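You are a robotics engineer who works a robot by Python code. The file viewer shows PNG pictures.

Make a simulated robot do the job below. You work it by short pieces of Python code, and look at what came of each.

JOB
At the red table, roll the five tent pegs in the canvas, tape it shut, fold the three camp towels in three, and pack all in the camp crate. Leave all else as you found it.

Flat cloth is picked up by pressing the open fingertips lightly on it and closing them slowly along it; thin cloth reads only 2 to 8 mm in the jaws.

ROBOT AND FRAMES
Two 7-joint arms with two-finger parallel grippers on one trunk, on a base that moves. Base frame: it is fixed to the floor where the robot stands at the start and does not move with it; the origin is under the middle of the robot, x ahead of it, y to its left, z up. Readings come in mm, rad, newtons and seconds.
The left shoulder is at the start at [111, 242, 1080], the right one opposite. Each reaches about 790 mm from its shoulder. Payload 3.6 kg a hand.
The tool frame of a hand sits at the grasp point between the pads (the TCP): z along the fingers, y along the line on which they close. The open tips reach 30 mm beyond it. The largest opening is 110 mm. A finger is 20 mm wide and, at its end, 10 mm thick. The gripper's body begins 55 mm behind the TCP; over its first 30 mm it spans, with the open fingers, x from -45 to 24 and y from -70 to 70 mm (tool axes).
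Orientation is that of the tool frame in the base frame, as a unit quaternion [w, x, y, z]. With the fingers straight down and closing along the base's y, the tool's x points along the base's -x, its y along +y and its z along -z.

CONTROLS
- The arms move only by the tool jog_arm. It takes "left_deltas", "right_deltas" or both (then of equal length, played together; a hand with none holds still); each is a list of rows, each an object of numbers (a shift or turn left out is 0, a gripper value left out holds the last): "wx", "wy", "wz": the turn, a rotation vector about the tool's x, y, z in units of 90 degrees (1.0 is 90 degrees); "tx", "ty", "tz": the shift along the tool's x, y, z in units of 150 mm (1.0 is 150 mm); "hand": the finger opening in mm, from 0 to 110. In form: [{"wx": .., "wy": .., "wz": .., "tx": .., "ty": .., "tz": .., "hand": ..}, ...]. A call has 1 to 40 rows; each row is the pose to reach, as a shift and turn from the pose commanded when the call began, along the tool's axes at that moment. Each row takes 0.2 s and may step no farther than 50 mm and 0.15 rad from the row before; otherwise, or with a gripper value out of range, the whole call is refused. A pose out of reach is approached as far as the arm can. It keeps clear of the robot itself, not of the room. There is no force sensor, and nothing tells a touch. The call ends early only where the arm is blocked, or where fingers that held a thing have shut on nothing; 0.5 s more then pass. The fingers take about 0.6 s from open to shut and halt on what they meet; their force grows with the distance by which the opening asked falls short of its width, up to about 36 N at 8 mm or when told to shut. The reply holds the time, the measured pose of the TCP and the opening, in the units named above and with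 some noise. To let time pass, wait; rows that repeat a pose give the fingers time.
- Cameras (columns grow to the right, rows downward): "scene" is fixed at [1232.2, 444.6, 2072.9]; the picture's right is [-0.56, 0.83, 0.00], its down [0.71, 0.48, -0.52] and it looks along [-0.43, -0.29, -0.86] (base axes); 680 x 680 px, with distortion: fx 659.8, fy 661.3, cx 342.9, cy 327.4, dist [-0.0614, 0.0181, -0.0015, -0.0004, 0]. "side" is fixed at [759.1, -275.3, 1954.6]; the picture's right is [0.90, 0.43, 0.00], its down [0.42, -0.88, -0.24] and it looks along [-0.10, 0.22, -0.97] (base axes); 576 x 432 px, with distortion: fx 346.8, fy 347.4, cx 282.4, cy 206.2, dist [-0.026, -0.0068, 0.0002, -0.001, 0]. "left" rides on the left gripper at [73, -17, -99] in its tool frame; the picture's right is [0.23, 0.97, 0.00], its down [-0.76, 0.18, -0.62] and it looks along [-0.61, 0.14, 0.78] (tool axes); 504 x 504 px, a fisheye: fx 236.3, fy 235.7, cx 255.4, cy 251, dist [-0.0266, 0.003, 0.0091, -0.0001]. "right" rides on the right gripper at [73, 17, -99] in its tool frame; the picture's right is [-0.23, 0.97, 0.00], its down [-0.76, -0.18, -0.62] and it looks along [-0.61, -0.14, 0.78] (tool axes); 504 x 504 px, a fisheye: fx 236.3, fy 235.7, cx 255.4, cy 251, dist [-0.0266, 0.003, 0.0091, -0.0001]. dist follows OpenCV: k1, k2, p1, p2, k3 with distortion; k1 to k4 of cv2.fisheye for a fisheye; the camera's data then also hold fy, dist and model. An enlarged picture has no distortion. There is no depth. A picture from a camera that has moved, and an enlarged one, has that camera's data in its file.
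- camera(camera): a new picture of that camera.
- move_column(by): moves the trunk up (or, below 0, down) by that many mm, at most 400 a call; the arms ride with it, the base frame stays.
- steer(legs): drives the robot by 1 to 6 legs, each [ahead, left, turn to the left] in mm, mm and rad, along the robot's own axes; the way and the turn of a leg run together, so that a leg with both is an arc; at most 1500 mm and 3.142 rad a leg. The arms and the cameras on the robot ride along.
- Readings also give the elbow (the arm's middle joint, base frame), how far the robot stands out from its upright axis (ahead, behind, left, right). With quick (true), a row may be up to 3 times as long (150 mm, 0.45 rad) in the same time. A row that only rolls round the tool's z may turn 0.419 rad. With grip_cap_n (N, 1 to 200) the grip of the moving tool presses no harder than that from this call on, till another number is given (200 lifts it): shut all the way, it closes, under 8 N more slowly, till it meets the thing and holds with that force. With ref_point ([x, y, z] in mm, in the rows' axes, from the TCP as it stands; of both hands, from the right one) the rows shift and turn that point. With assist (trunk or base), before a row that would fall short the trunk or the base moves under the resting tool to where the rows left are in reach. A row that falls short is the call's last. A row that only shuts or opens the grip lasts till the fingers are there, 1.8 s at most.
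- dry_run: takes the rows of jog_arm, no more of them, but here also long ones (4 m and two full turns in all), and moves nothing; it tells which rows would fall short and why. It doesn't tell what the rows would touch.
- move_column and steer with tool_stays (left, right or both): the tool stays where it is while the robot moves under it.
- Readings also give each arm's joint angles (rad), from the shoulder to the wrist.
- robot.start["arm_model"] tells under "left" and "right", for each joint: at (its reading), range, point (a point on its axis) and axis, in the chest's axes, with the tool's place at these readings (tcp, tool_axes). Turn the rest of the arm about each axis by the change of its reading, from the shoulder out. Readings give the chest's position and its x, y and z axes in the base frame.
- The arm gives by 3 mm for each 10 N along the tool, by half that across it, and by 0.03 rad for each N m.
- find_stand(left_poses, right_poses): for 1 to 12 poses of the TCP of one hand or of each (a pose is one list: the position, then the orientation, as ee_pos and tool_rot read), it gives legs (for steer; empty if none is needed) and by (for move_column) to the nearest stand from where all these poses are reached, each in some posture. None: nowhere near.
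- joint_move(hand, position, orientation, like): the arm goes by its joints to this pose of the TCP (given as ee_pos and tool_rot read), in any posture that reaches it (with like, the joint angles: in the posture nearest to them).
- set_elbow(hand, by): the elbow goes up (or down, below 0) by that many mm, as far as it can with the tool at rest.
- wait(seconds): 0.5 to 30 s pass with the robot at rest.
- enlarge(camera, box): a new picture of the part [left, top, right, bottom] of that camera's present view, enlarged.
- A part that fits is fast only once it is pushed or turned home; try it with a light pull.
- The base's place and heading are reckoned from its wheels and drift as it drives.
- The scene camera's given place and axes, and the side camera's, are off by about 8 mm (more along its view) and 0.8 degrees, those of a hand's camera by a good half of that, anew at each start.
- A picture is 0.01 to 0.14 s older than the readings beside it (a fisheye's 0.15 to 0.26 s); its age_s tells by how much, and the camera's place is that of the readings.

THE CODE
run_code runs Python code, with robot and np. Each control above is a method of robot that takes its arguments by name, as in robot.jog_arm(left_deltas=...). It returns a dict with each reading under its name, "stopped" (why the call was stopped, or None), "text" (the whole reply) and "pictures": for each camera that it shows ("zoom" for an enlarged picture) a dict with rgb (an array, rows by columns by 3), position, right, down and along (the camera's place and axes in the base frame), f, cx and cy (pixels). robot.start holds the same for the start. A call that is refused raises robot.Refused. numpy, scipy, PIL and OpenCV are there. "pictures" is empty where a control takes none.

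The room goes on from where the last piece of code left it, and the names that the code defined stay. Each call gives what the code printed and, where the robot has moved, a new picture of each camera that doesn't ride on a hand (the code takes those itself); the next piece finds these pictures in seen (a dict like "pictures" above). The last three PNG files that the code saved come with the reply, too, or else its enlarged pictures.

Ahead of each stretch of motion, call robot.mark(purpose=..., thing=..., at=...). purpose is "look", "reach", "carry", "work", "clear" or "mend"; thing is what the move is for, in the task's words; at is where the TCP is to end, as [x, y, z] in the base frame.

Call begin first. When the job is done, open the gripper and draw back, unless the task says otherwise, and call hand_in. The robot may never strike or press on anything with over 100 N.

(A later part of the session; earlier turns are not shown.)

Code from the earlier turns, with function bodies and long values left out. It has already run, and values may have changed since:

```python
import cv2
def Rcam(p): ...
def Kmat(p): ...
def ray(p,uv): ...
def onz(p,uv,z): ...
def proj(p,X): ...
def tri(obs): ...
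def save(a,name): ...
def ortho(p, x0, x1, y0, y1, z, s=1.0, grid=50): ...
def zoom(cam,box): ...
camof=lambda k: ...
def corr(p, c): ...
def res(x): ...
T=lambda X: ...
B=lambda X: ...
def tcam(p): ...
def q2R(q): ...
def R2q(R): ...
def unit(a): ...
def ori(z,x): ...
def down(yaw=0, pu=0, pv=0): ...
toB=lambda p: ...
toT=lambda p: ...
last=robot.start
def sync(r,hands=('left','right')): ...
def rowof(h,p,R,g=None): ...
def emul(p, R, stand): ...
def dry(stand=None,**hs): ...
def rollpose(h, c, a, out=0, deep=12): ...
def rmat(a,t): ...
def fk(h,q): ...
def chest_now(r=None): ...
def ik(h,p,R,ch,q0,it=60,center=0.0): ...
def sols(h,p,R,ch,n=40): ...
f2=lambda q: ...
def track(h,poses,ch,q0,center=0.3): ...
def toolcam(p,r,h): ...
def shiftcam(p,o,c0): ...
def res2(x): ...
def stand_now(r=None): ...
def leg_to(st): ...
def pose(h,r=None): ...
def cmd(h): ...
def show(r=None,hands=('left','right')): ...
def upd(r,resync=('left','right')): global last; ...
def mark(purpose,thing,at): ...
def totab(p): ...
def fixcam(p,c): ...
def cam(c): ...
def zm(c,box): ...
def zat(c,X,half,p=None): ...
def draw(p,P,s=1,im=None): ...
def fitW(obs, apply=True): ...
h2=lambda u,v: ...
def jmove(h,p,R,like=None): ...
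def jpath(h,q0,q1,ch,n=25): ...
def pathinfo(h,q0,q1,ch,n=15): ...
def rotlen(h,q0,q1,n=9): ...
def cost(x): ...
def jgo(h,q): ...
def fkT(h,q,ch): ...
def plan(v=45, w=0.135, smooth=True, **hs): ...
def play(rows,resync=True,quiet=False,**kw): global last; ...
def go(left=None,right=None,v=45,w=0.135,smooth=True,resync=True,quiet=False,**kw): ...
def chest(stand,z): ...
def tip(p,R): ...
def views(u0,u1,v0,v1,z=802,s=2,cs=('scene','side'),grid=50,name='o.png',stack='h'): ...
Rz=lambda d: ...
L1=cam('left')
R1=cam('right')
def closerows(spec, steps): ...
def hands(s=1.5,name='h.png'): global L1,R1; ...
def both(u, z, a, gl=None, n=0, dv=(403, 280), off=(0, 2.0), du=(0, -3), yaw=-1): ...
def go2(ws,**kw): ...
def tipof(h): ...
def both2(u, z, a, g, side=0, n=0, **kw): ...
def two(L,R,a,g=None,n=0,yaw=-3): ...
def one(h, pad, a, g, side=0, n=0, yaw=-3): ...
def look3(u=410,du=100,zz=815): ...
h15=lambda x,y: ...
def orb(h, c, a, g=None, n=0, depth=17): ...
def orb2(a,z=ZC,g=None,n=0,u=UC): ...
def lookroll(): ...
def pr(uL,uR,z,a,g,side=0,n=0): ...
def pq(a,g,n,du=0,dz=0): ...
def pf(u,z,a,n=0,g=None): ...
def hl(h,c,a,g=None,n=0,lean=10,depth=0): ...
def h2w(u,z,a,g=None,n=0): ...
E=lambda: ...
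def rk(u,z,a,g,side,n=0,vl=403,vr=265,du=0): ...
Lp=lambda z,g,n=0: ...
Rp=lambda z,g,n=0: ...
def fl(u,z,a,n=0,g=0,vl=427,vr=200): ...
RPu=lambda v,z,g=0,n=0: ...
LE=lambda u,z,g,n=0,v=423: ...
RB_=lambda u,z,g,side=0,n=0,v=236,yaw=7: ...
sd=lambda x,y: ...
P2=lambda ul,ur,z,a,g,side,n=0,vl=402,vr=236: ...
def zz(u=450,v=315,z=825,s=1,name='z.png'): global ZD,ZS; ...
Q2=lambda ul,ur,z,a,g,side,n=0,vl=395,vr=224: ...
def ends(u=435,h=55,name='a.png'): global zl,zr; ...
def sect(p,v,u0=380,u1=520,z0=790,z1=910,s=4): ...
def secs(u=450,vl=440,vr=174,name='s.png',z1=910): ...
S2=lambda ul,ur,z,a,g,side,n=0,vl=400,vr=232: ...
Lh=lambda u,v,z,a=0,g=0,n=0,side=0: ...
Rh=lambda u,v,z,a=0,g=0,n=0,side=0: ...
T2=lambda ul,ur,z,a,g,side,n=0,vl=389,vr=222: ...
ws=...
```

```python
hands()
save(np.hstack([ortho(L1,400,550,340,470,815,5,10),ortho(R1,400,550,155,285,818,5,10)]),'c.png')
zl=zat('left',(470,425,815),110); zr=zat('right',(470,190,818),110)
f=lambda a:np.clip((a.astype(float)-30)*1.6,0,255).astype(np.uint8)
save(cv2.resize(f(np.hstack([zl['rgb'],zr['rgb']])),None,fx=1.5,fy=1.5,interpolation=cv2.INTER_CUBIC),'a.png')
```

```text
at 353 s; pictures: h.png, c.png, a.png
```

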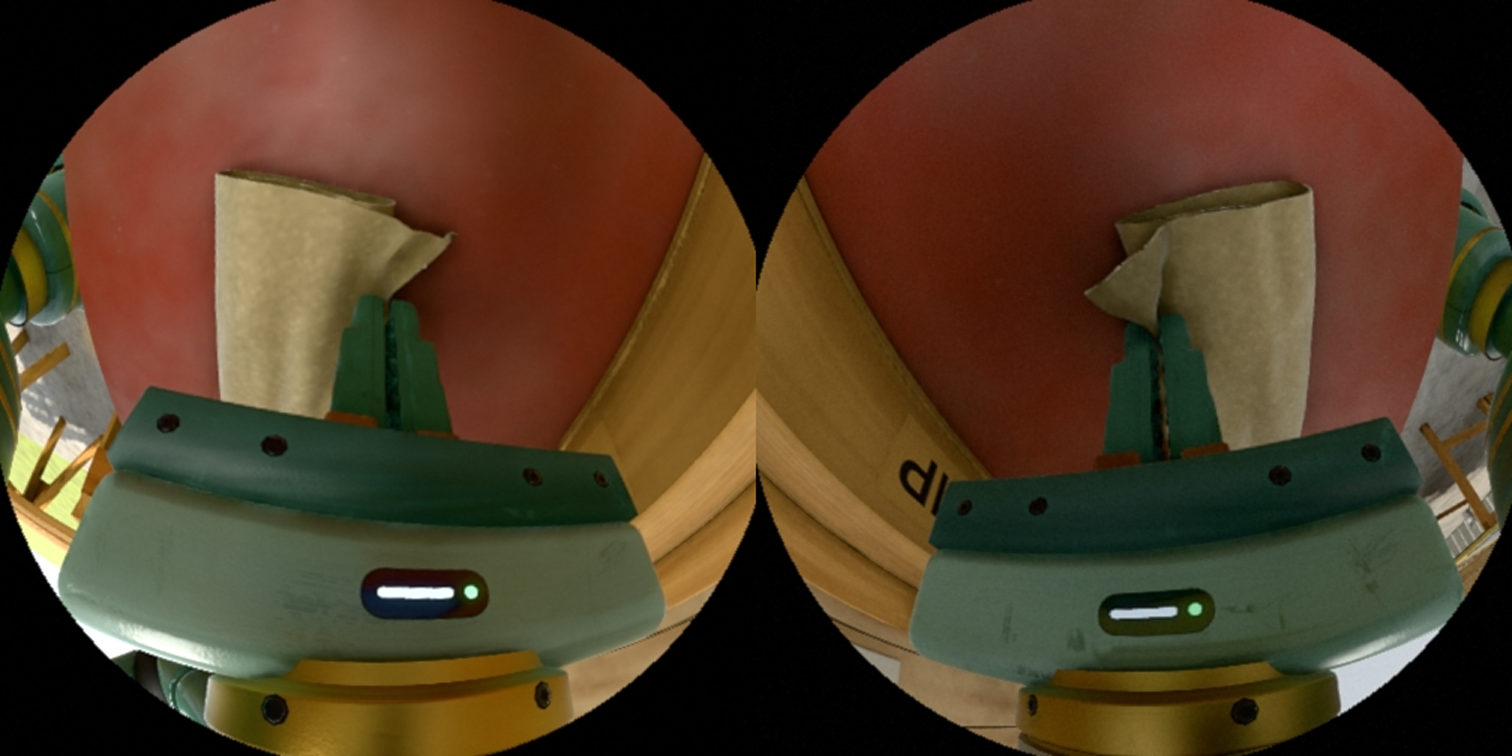

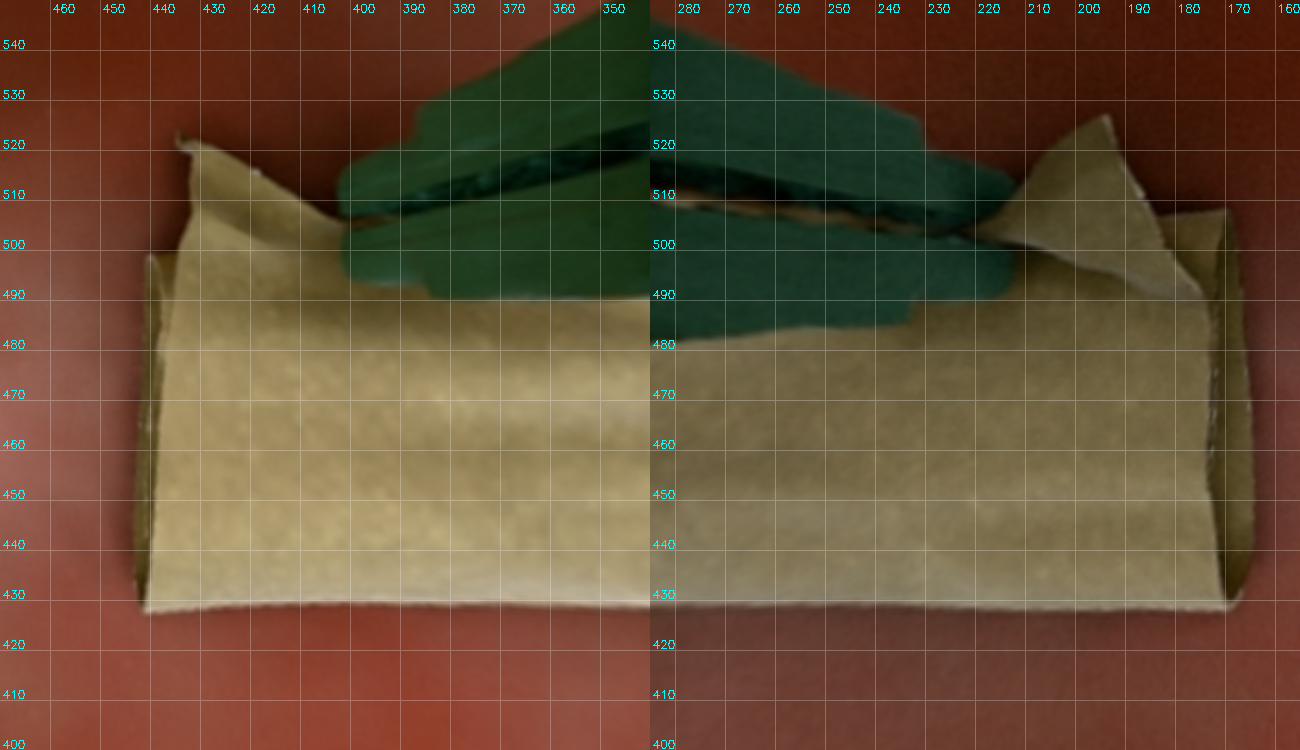

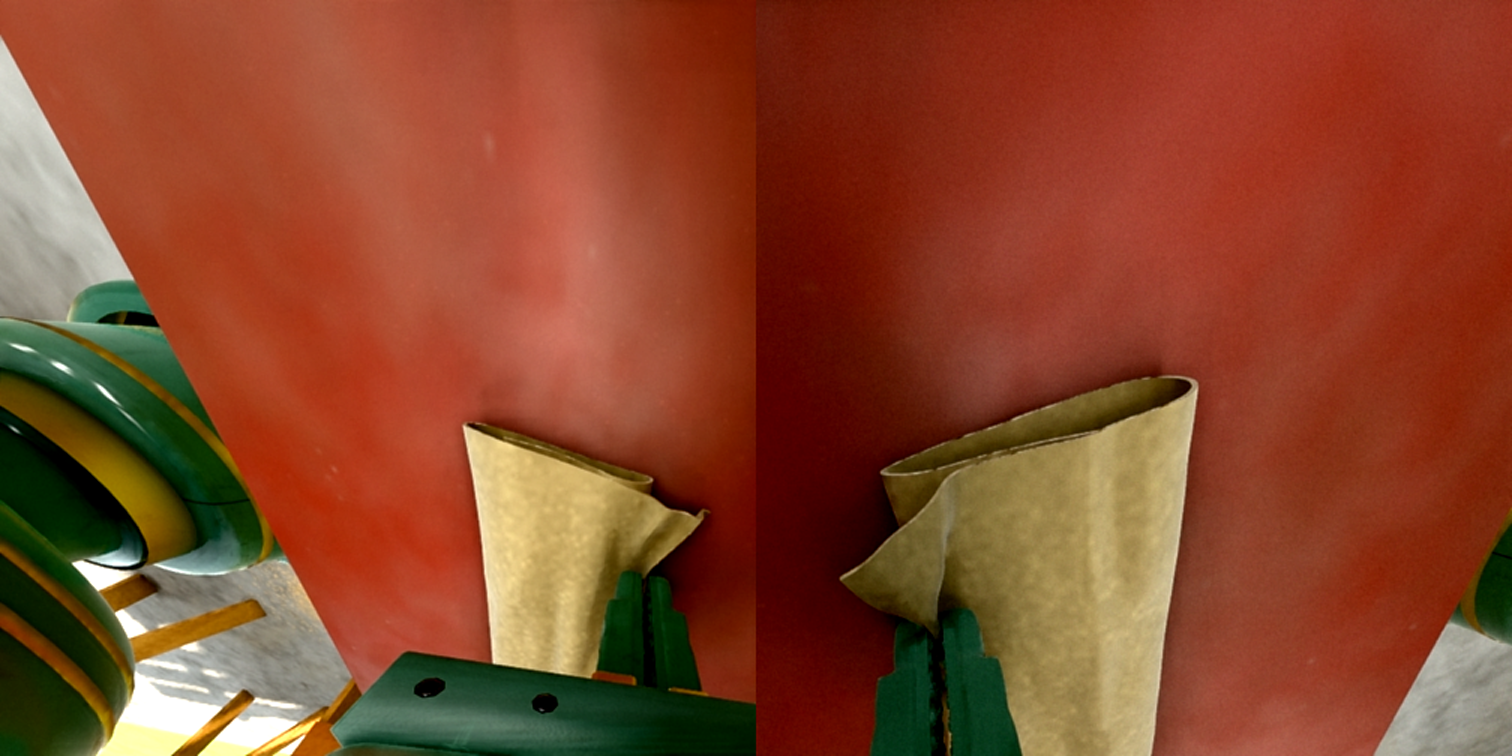

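```python
mark('reach','canvas',(505,432,870))
go2([(Lh(505,391,813,-5,0,1,-1),Rh(502,222,819,-5,0,1,-1)),
     (Lh(505,391,813,-5,18,3,-1),Rh(502,222,819,-5,18,3,-1)),
     (Lh(505,392,842,-2,18,2,-1),Rh(502,221,846,-2,18,2,-1)),
     (Lh(480,433,842,0,50,2,-1),Rh(486,183,846,0,50,2,-1))],resync=False,smooth=False)
def mlook(u=470,z=812,h=90):
    global zl,zr
    hands()
    save(np.hstack([ortho(L1,u-70,u+80,350,480,z,5,10),ortho(R1,u-70,u+80,135,265,z+3,5,10)]),'c.png')
    zl=zat('left',(u+10,430,z),h); zr=zat('right',(u+10,182,z+3),h)
    save(cv2.resize(np.hstack([zl['rgb'],zr['rgb']]),None,fx=1.5,fy=1.5,interpolation=cv2.INTER_CUBIC),'a.png')
mlook(); zz(470,s=1.05)
```

```text
left t=355.3 [505.7 433.1 872.1] err [0.7 0.1 0.1] z [-0.0, 0.0, -1.0] x [0.0, 1.0, 0.0] w 50.2 q [1.27, 0.56, -1.51, 1.86, 1.76, -1.83, 0.3]
right t=355.3 [509.6 183.2 875.5] err [-1.4  0.2 -0.5] z [0.0, 0.0, -1.0] x [0.0, -1.0, -0.0] w 50.2 q [0.85, 0.49, -0.95, 1.87, 1.77, -2.37, 0.34]
at 355 s; pictures: scene, side, c.png, a.png, z.png
```

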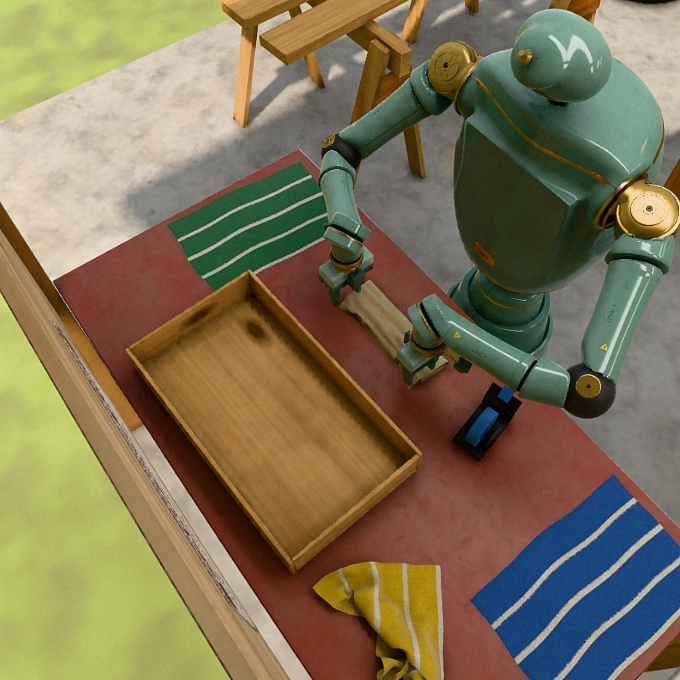

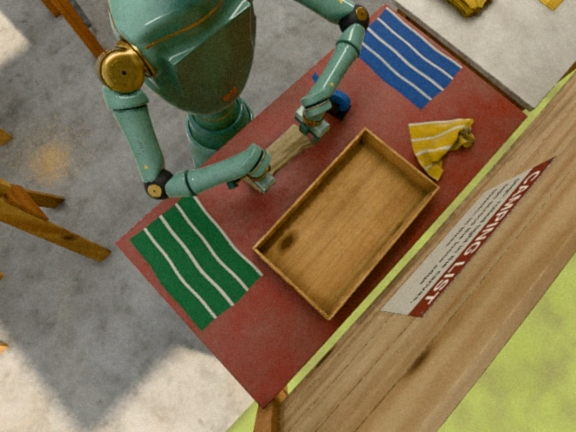

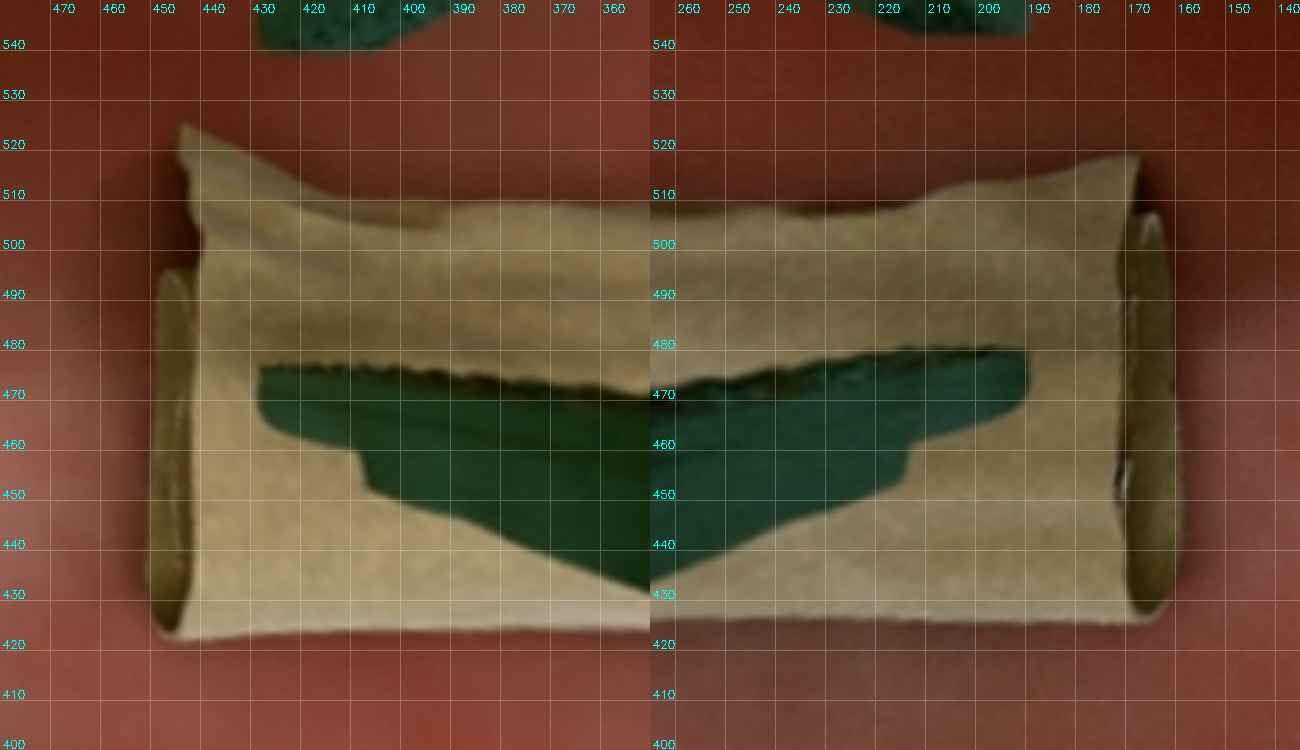

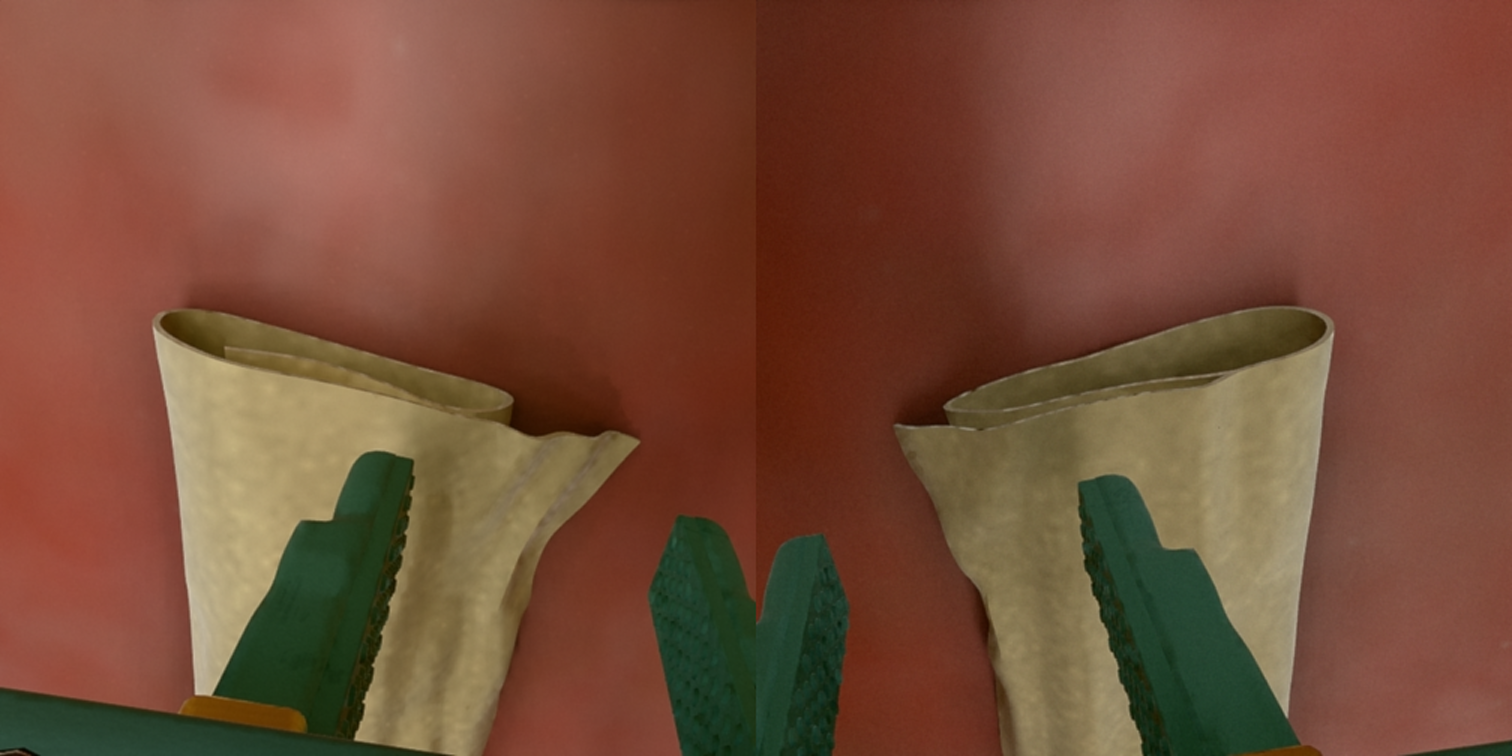

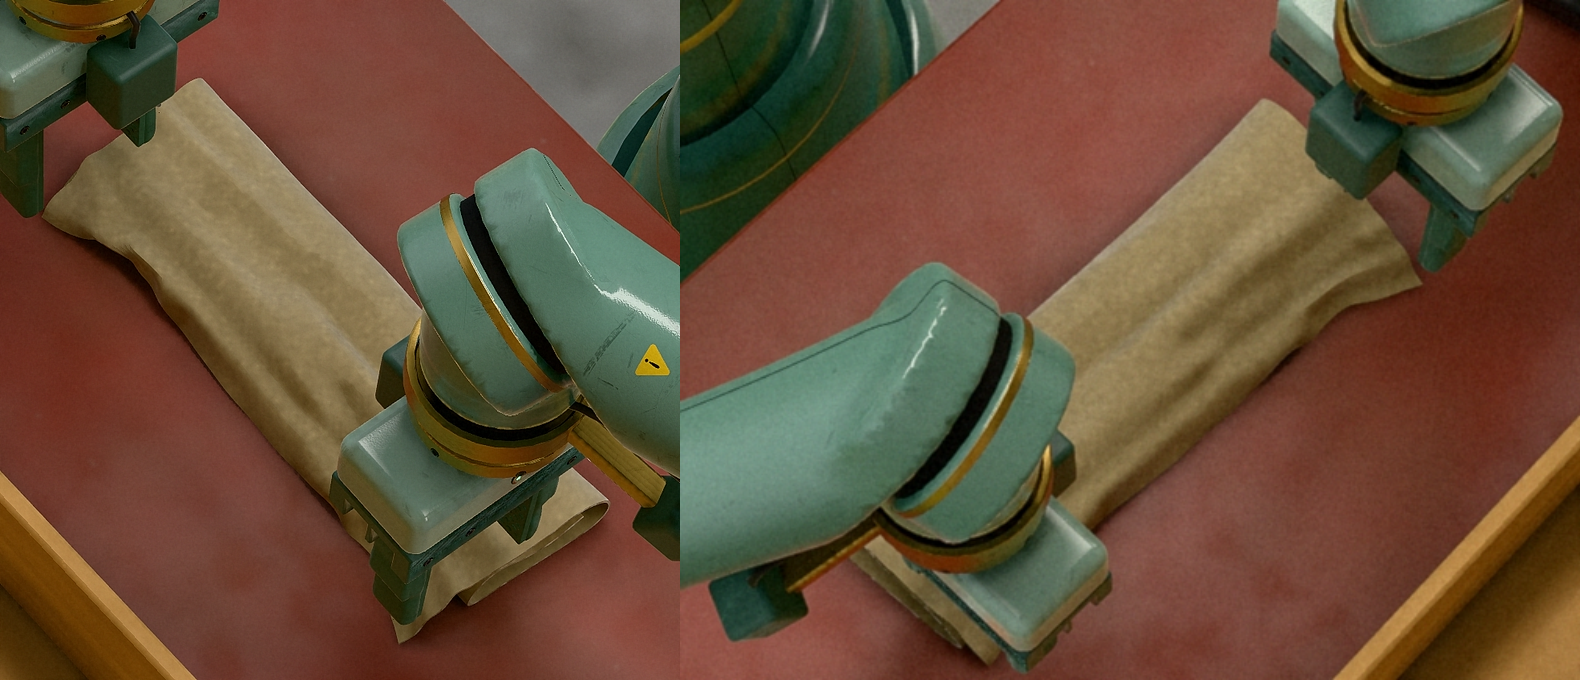

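```python
mark('reach','canvas',(503,439,832))
M2=lambda z,gl,gr,a=-2.5,n=1,ul=477,ur=486:(Lh(ul,439,z,a,gl,n,-1),Rh(ur,178,z+3.6,a,gr,n,-1))
for z,n in[(821,2),(811,1),(802.6,2)]:
    go2([M2(z,56,46,n=n)],resync=False,smooth=False,quiet=True); e=E(); print(z,e)
    if max(e)>1.5: break
mlook(); zz(470,s=1.05)
```

```text
821 [-0.2, -0.7]
811 [-0.2, -0.7]
802.6 [0.0, 0.5]
at 358 s; pictures: scene, side, c.png, a.png, z.png
```

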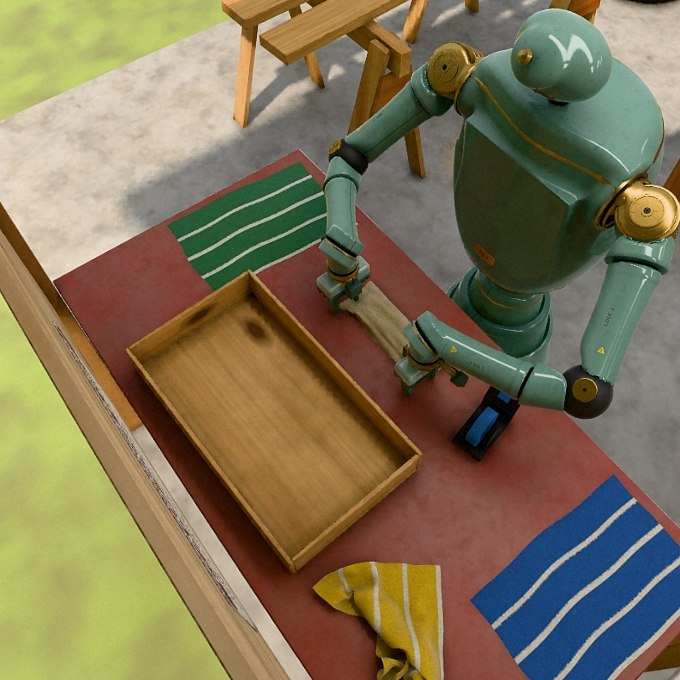

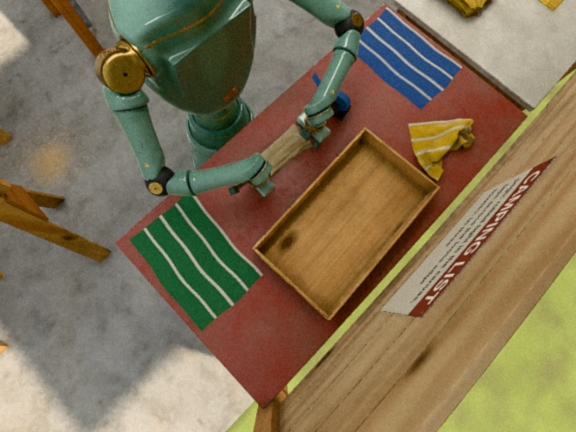

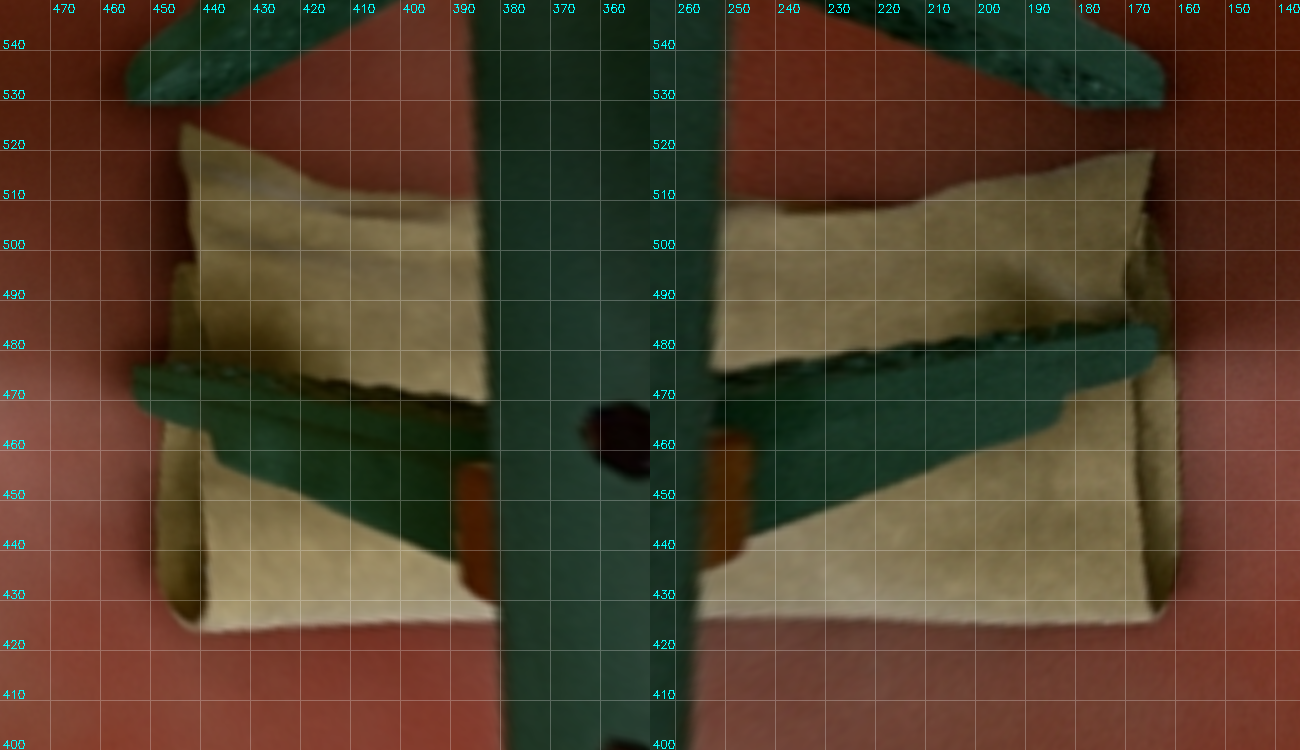

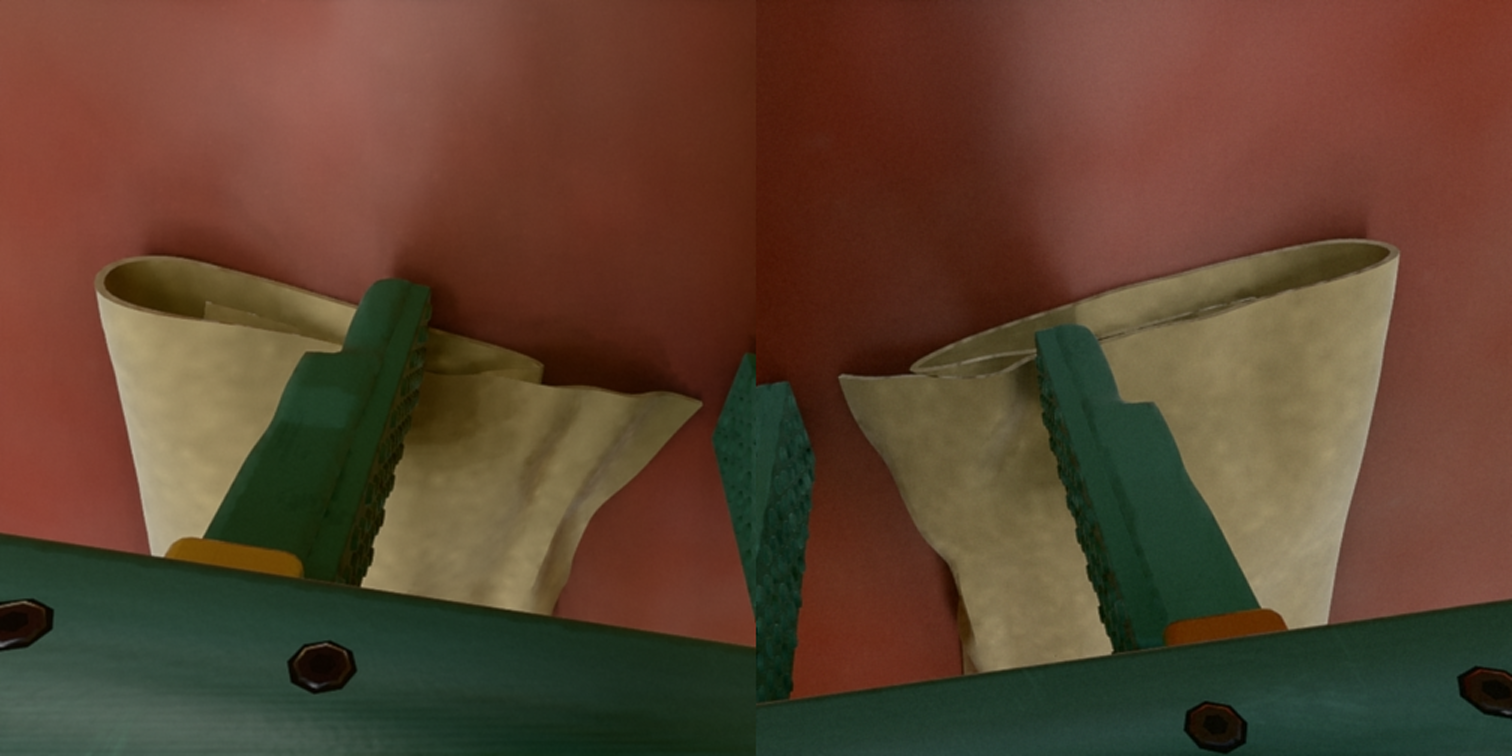

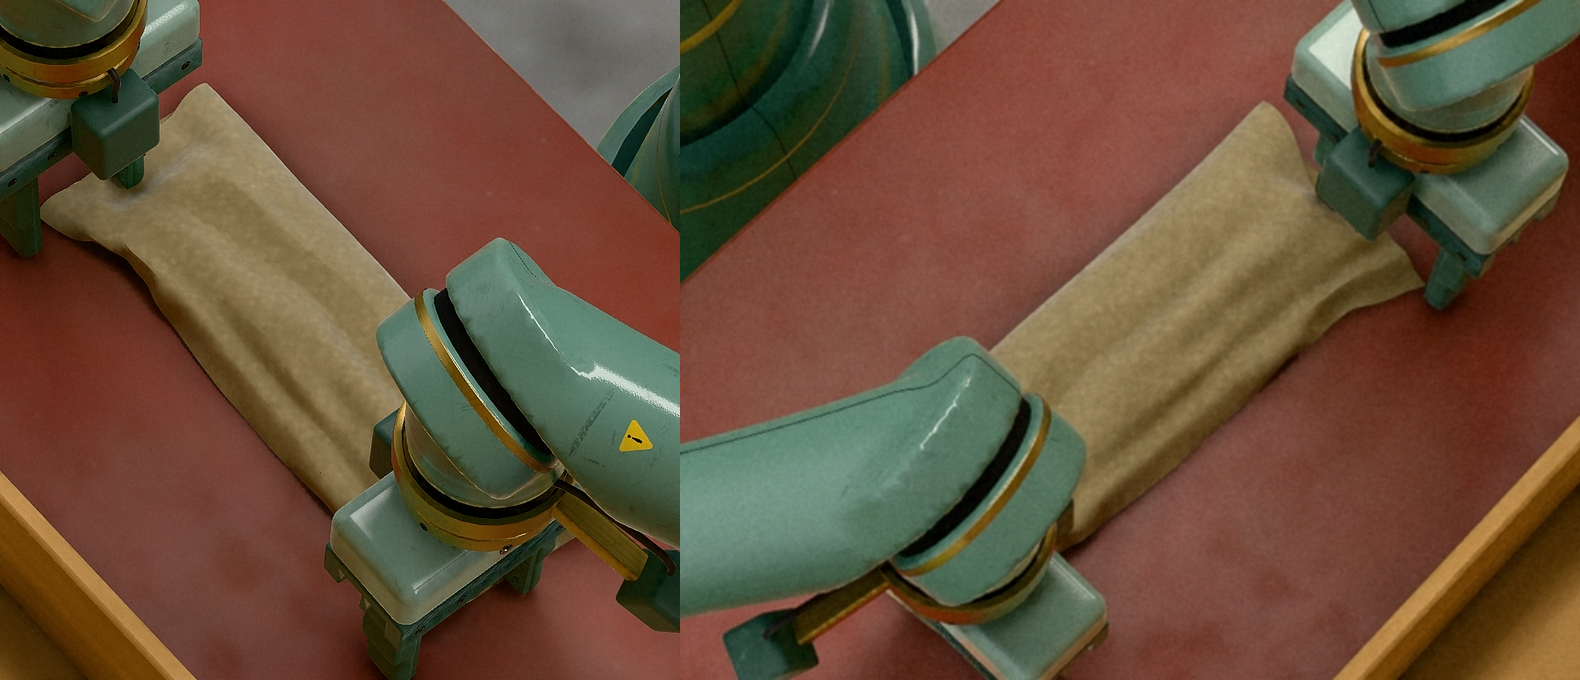

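```python
go(left=[Lh(477,439,815,-2.5,56,1,-1),Lh(477,433,816,-2.5,56,1,-1),Lh(477,433,809,-2.5,56,1,-1)],resync=False,smooth=False,quiet=True); e=E(); print(e)
M2=lambda z,gl,gr,a=-2.5,n=1,ul=477,ur=486:(Lh(ul,433,z,a,gl,n,-1),Rh(ur,178,z+3.6,a,gr,n,-1))
if e[0]<1.0:
    go(left=[M2(802.6,56,46)[0]],resync=False,smooth=False,quiet=True); e=E(); print(e)
    if e[0]<1.5:
        go2([M2(802.6,46,38,-3),M2(802.6,36,30,-3.5),M2(802.6,26,22,-4)],resync=False,smooth=False); print(E())
mlook(); zz(470,s=1.05)
```

```text
[-0.4, 0.3]
[-0.7, 0.3]
left t=360.4 [492.6 432.9 831.4] err [ 0.5 -0.1 -0.2] z [-0.07, 0.0, -1.0] x [0.0, 1.0, 0.0] w 26.1 q [1.18, 0.54, -1.51, 1.78, 1.71, -1.79, 0.25]
right t=360.4 [498.3 178.2 835.6] err [-0.7  0.2  0.2] z [-0.07, -0.0, -1.0] x [-0.0, -1.0, 0.0] w 19.8 q [0.77, 0.48, -0.94, 1.8, 1.69, -2.3, 0.24]
[-0.2, 0.2]
at 360 s; pictures: scene, side, c.png, a.png, z.png
```

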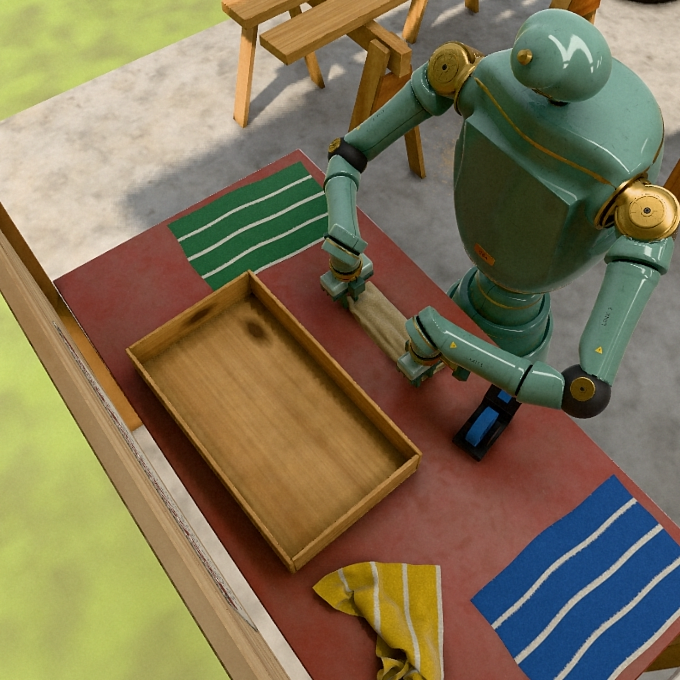

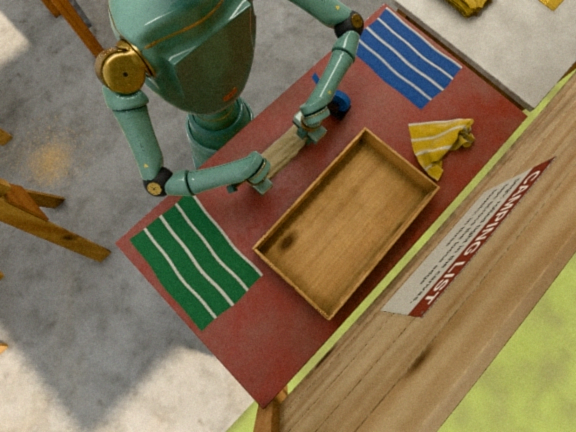

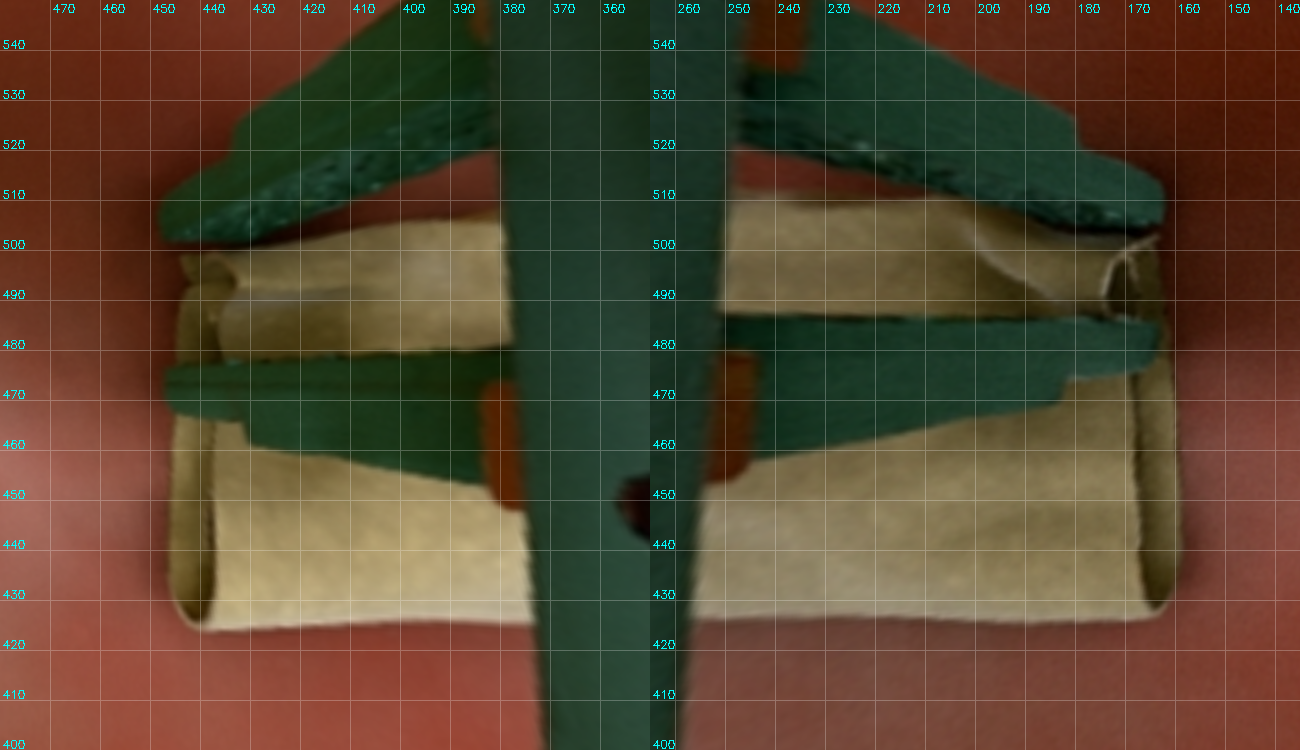

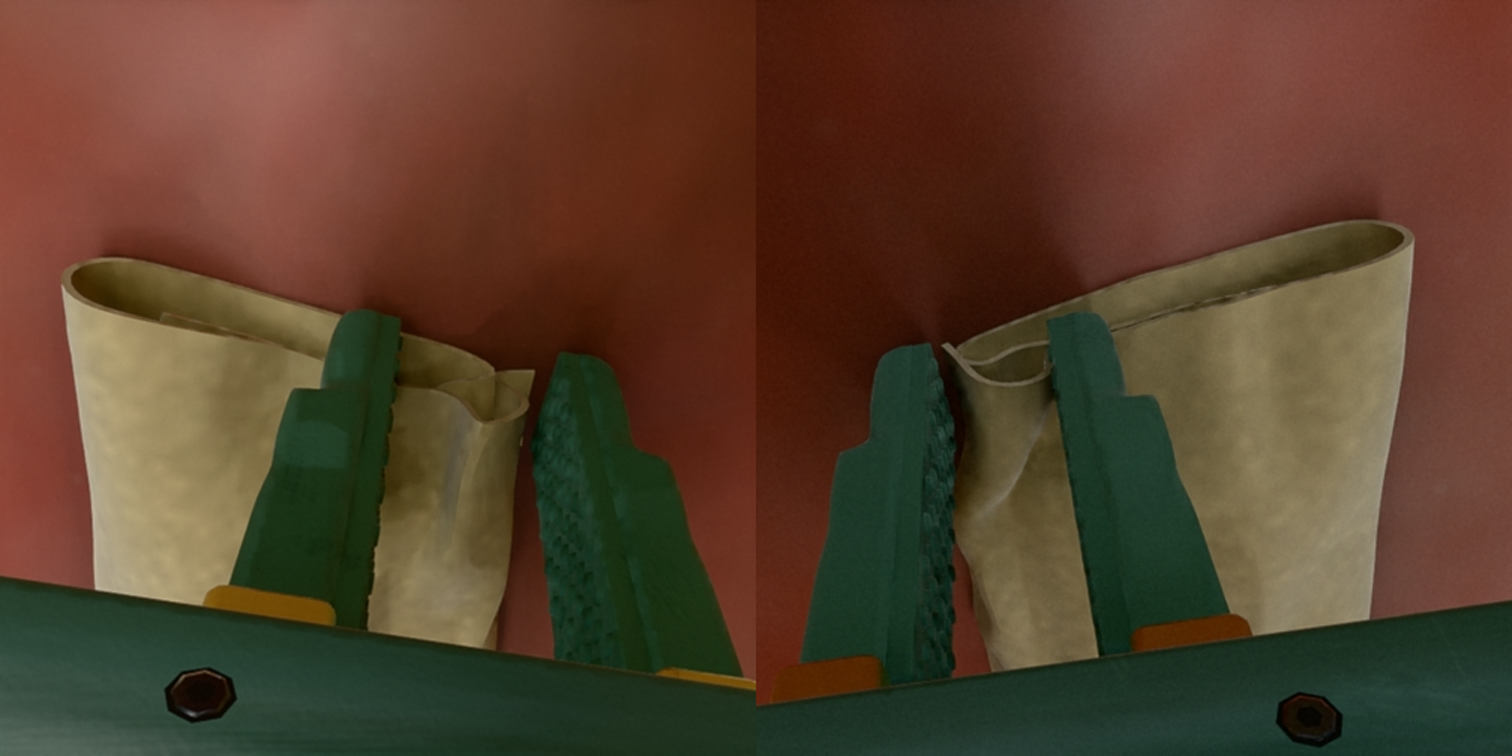

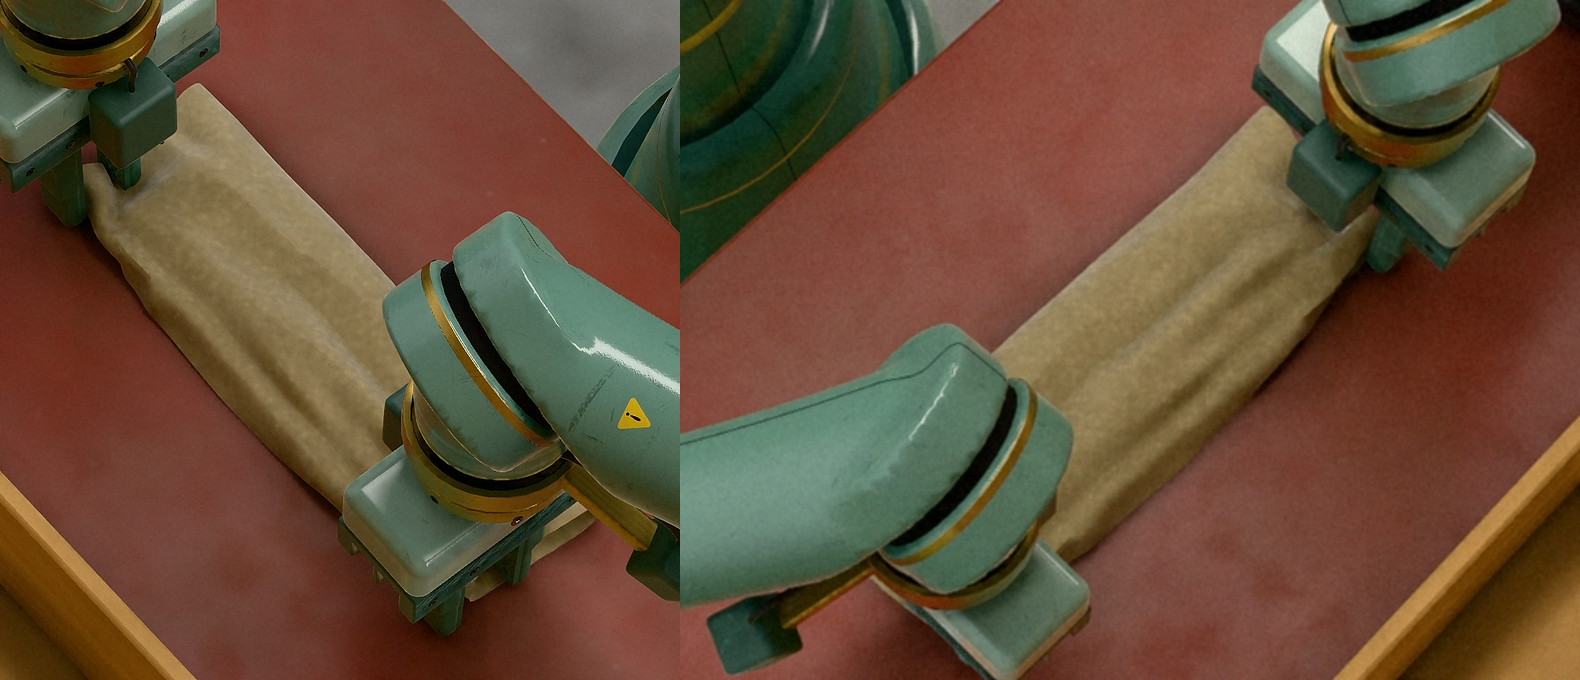

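```python
N2=lambda zl_,zr_,gl,gr,a,n=1:(Lh(477,433,zl_,a,gl,n,-1),Rh(486,178,zr_,a,gr,n,-1))
go2([N2(801.0,805.3,26,22,-2),N2(801.0,805.3,18,16,-2),N2(801.0,805.3,11,10,-1),N2(801.2,805.5,0,0,0),N2(801.4,805.7,0,0,0,2)],resync=False,smooth=False); print(E())
mlook(h=80); zz(470,s=1.05)
```

```text
left t=361.8 [477.4 432.9 831.8] err [ 0.4 -0.1  0.4] z [-0.0, -0.01, -1.0] x [-0.0, 1.0, -0.01] w 4.3 q [1.15, 0.57, -1.52, 1.89, 1.61, -1.78, 0.32]
right t=361.8 [485.6 178.4 836.5] err [-0.4  0.4  0.8] z [0.0, -0.0, -1.0] x [-0.0, -1.0, 0.0] w 3.6 q [0.72, 0.51, -0.95, 1.9, 1.61, -2.27, 0.26]
[0.4, 0.8]
at 362 s; pictures: scene, side, c.png, a.png, z.png
```

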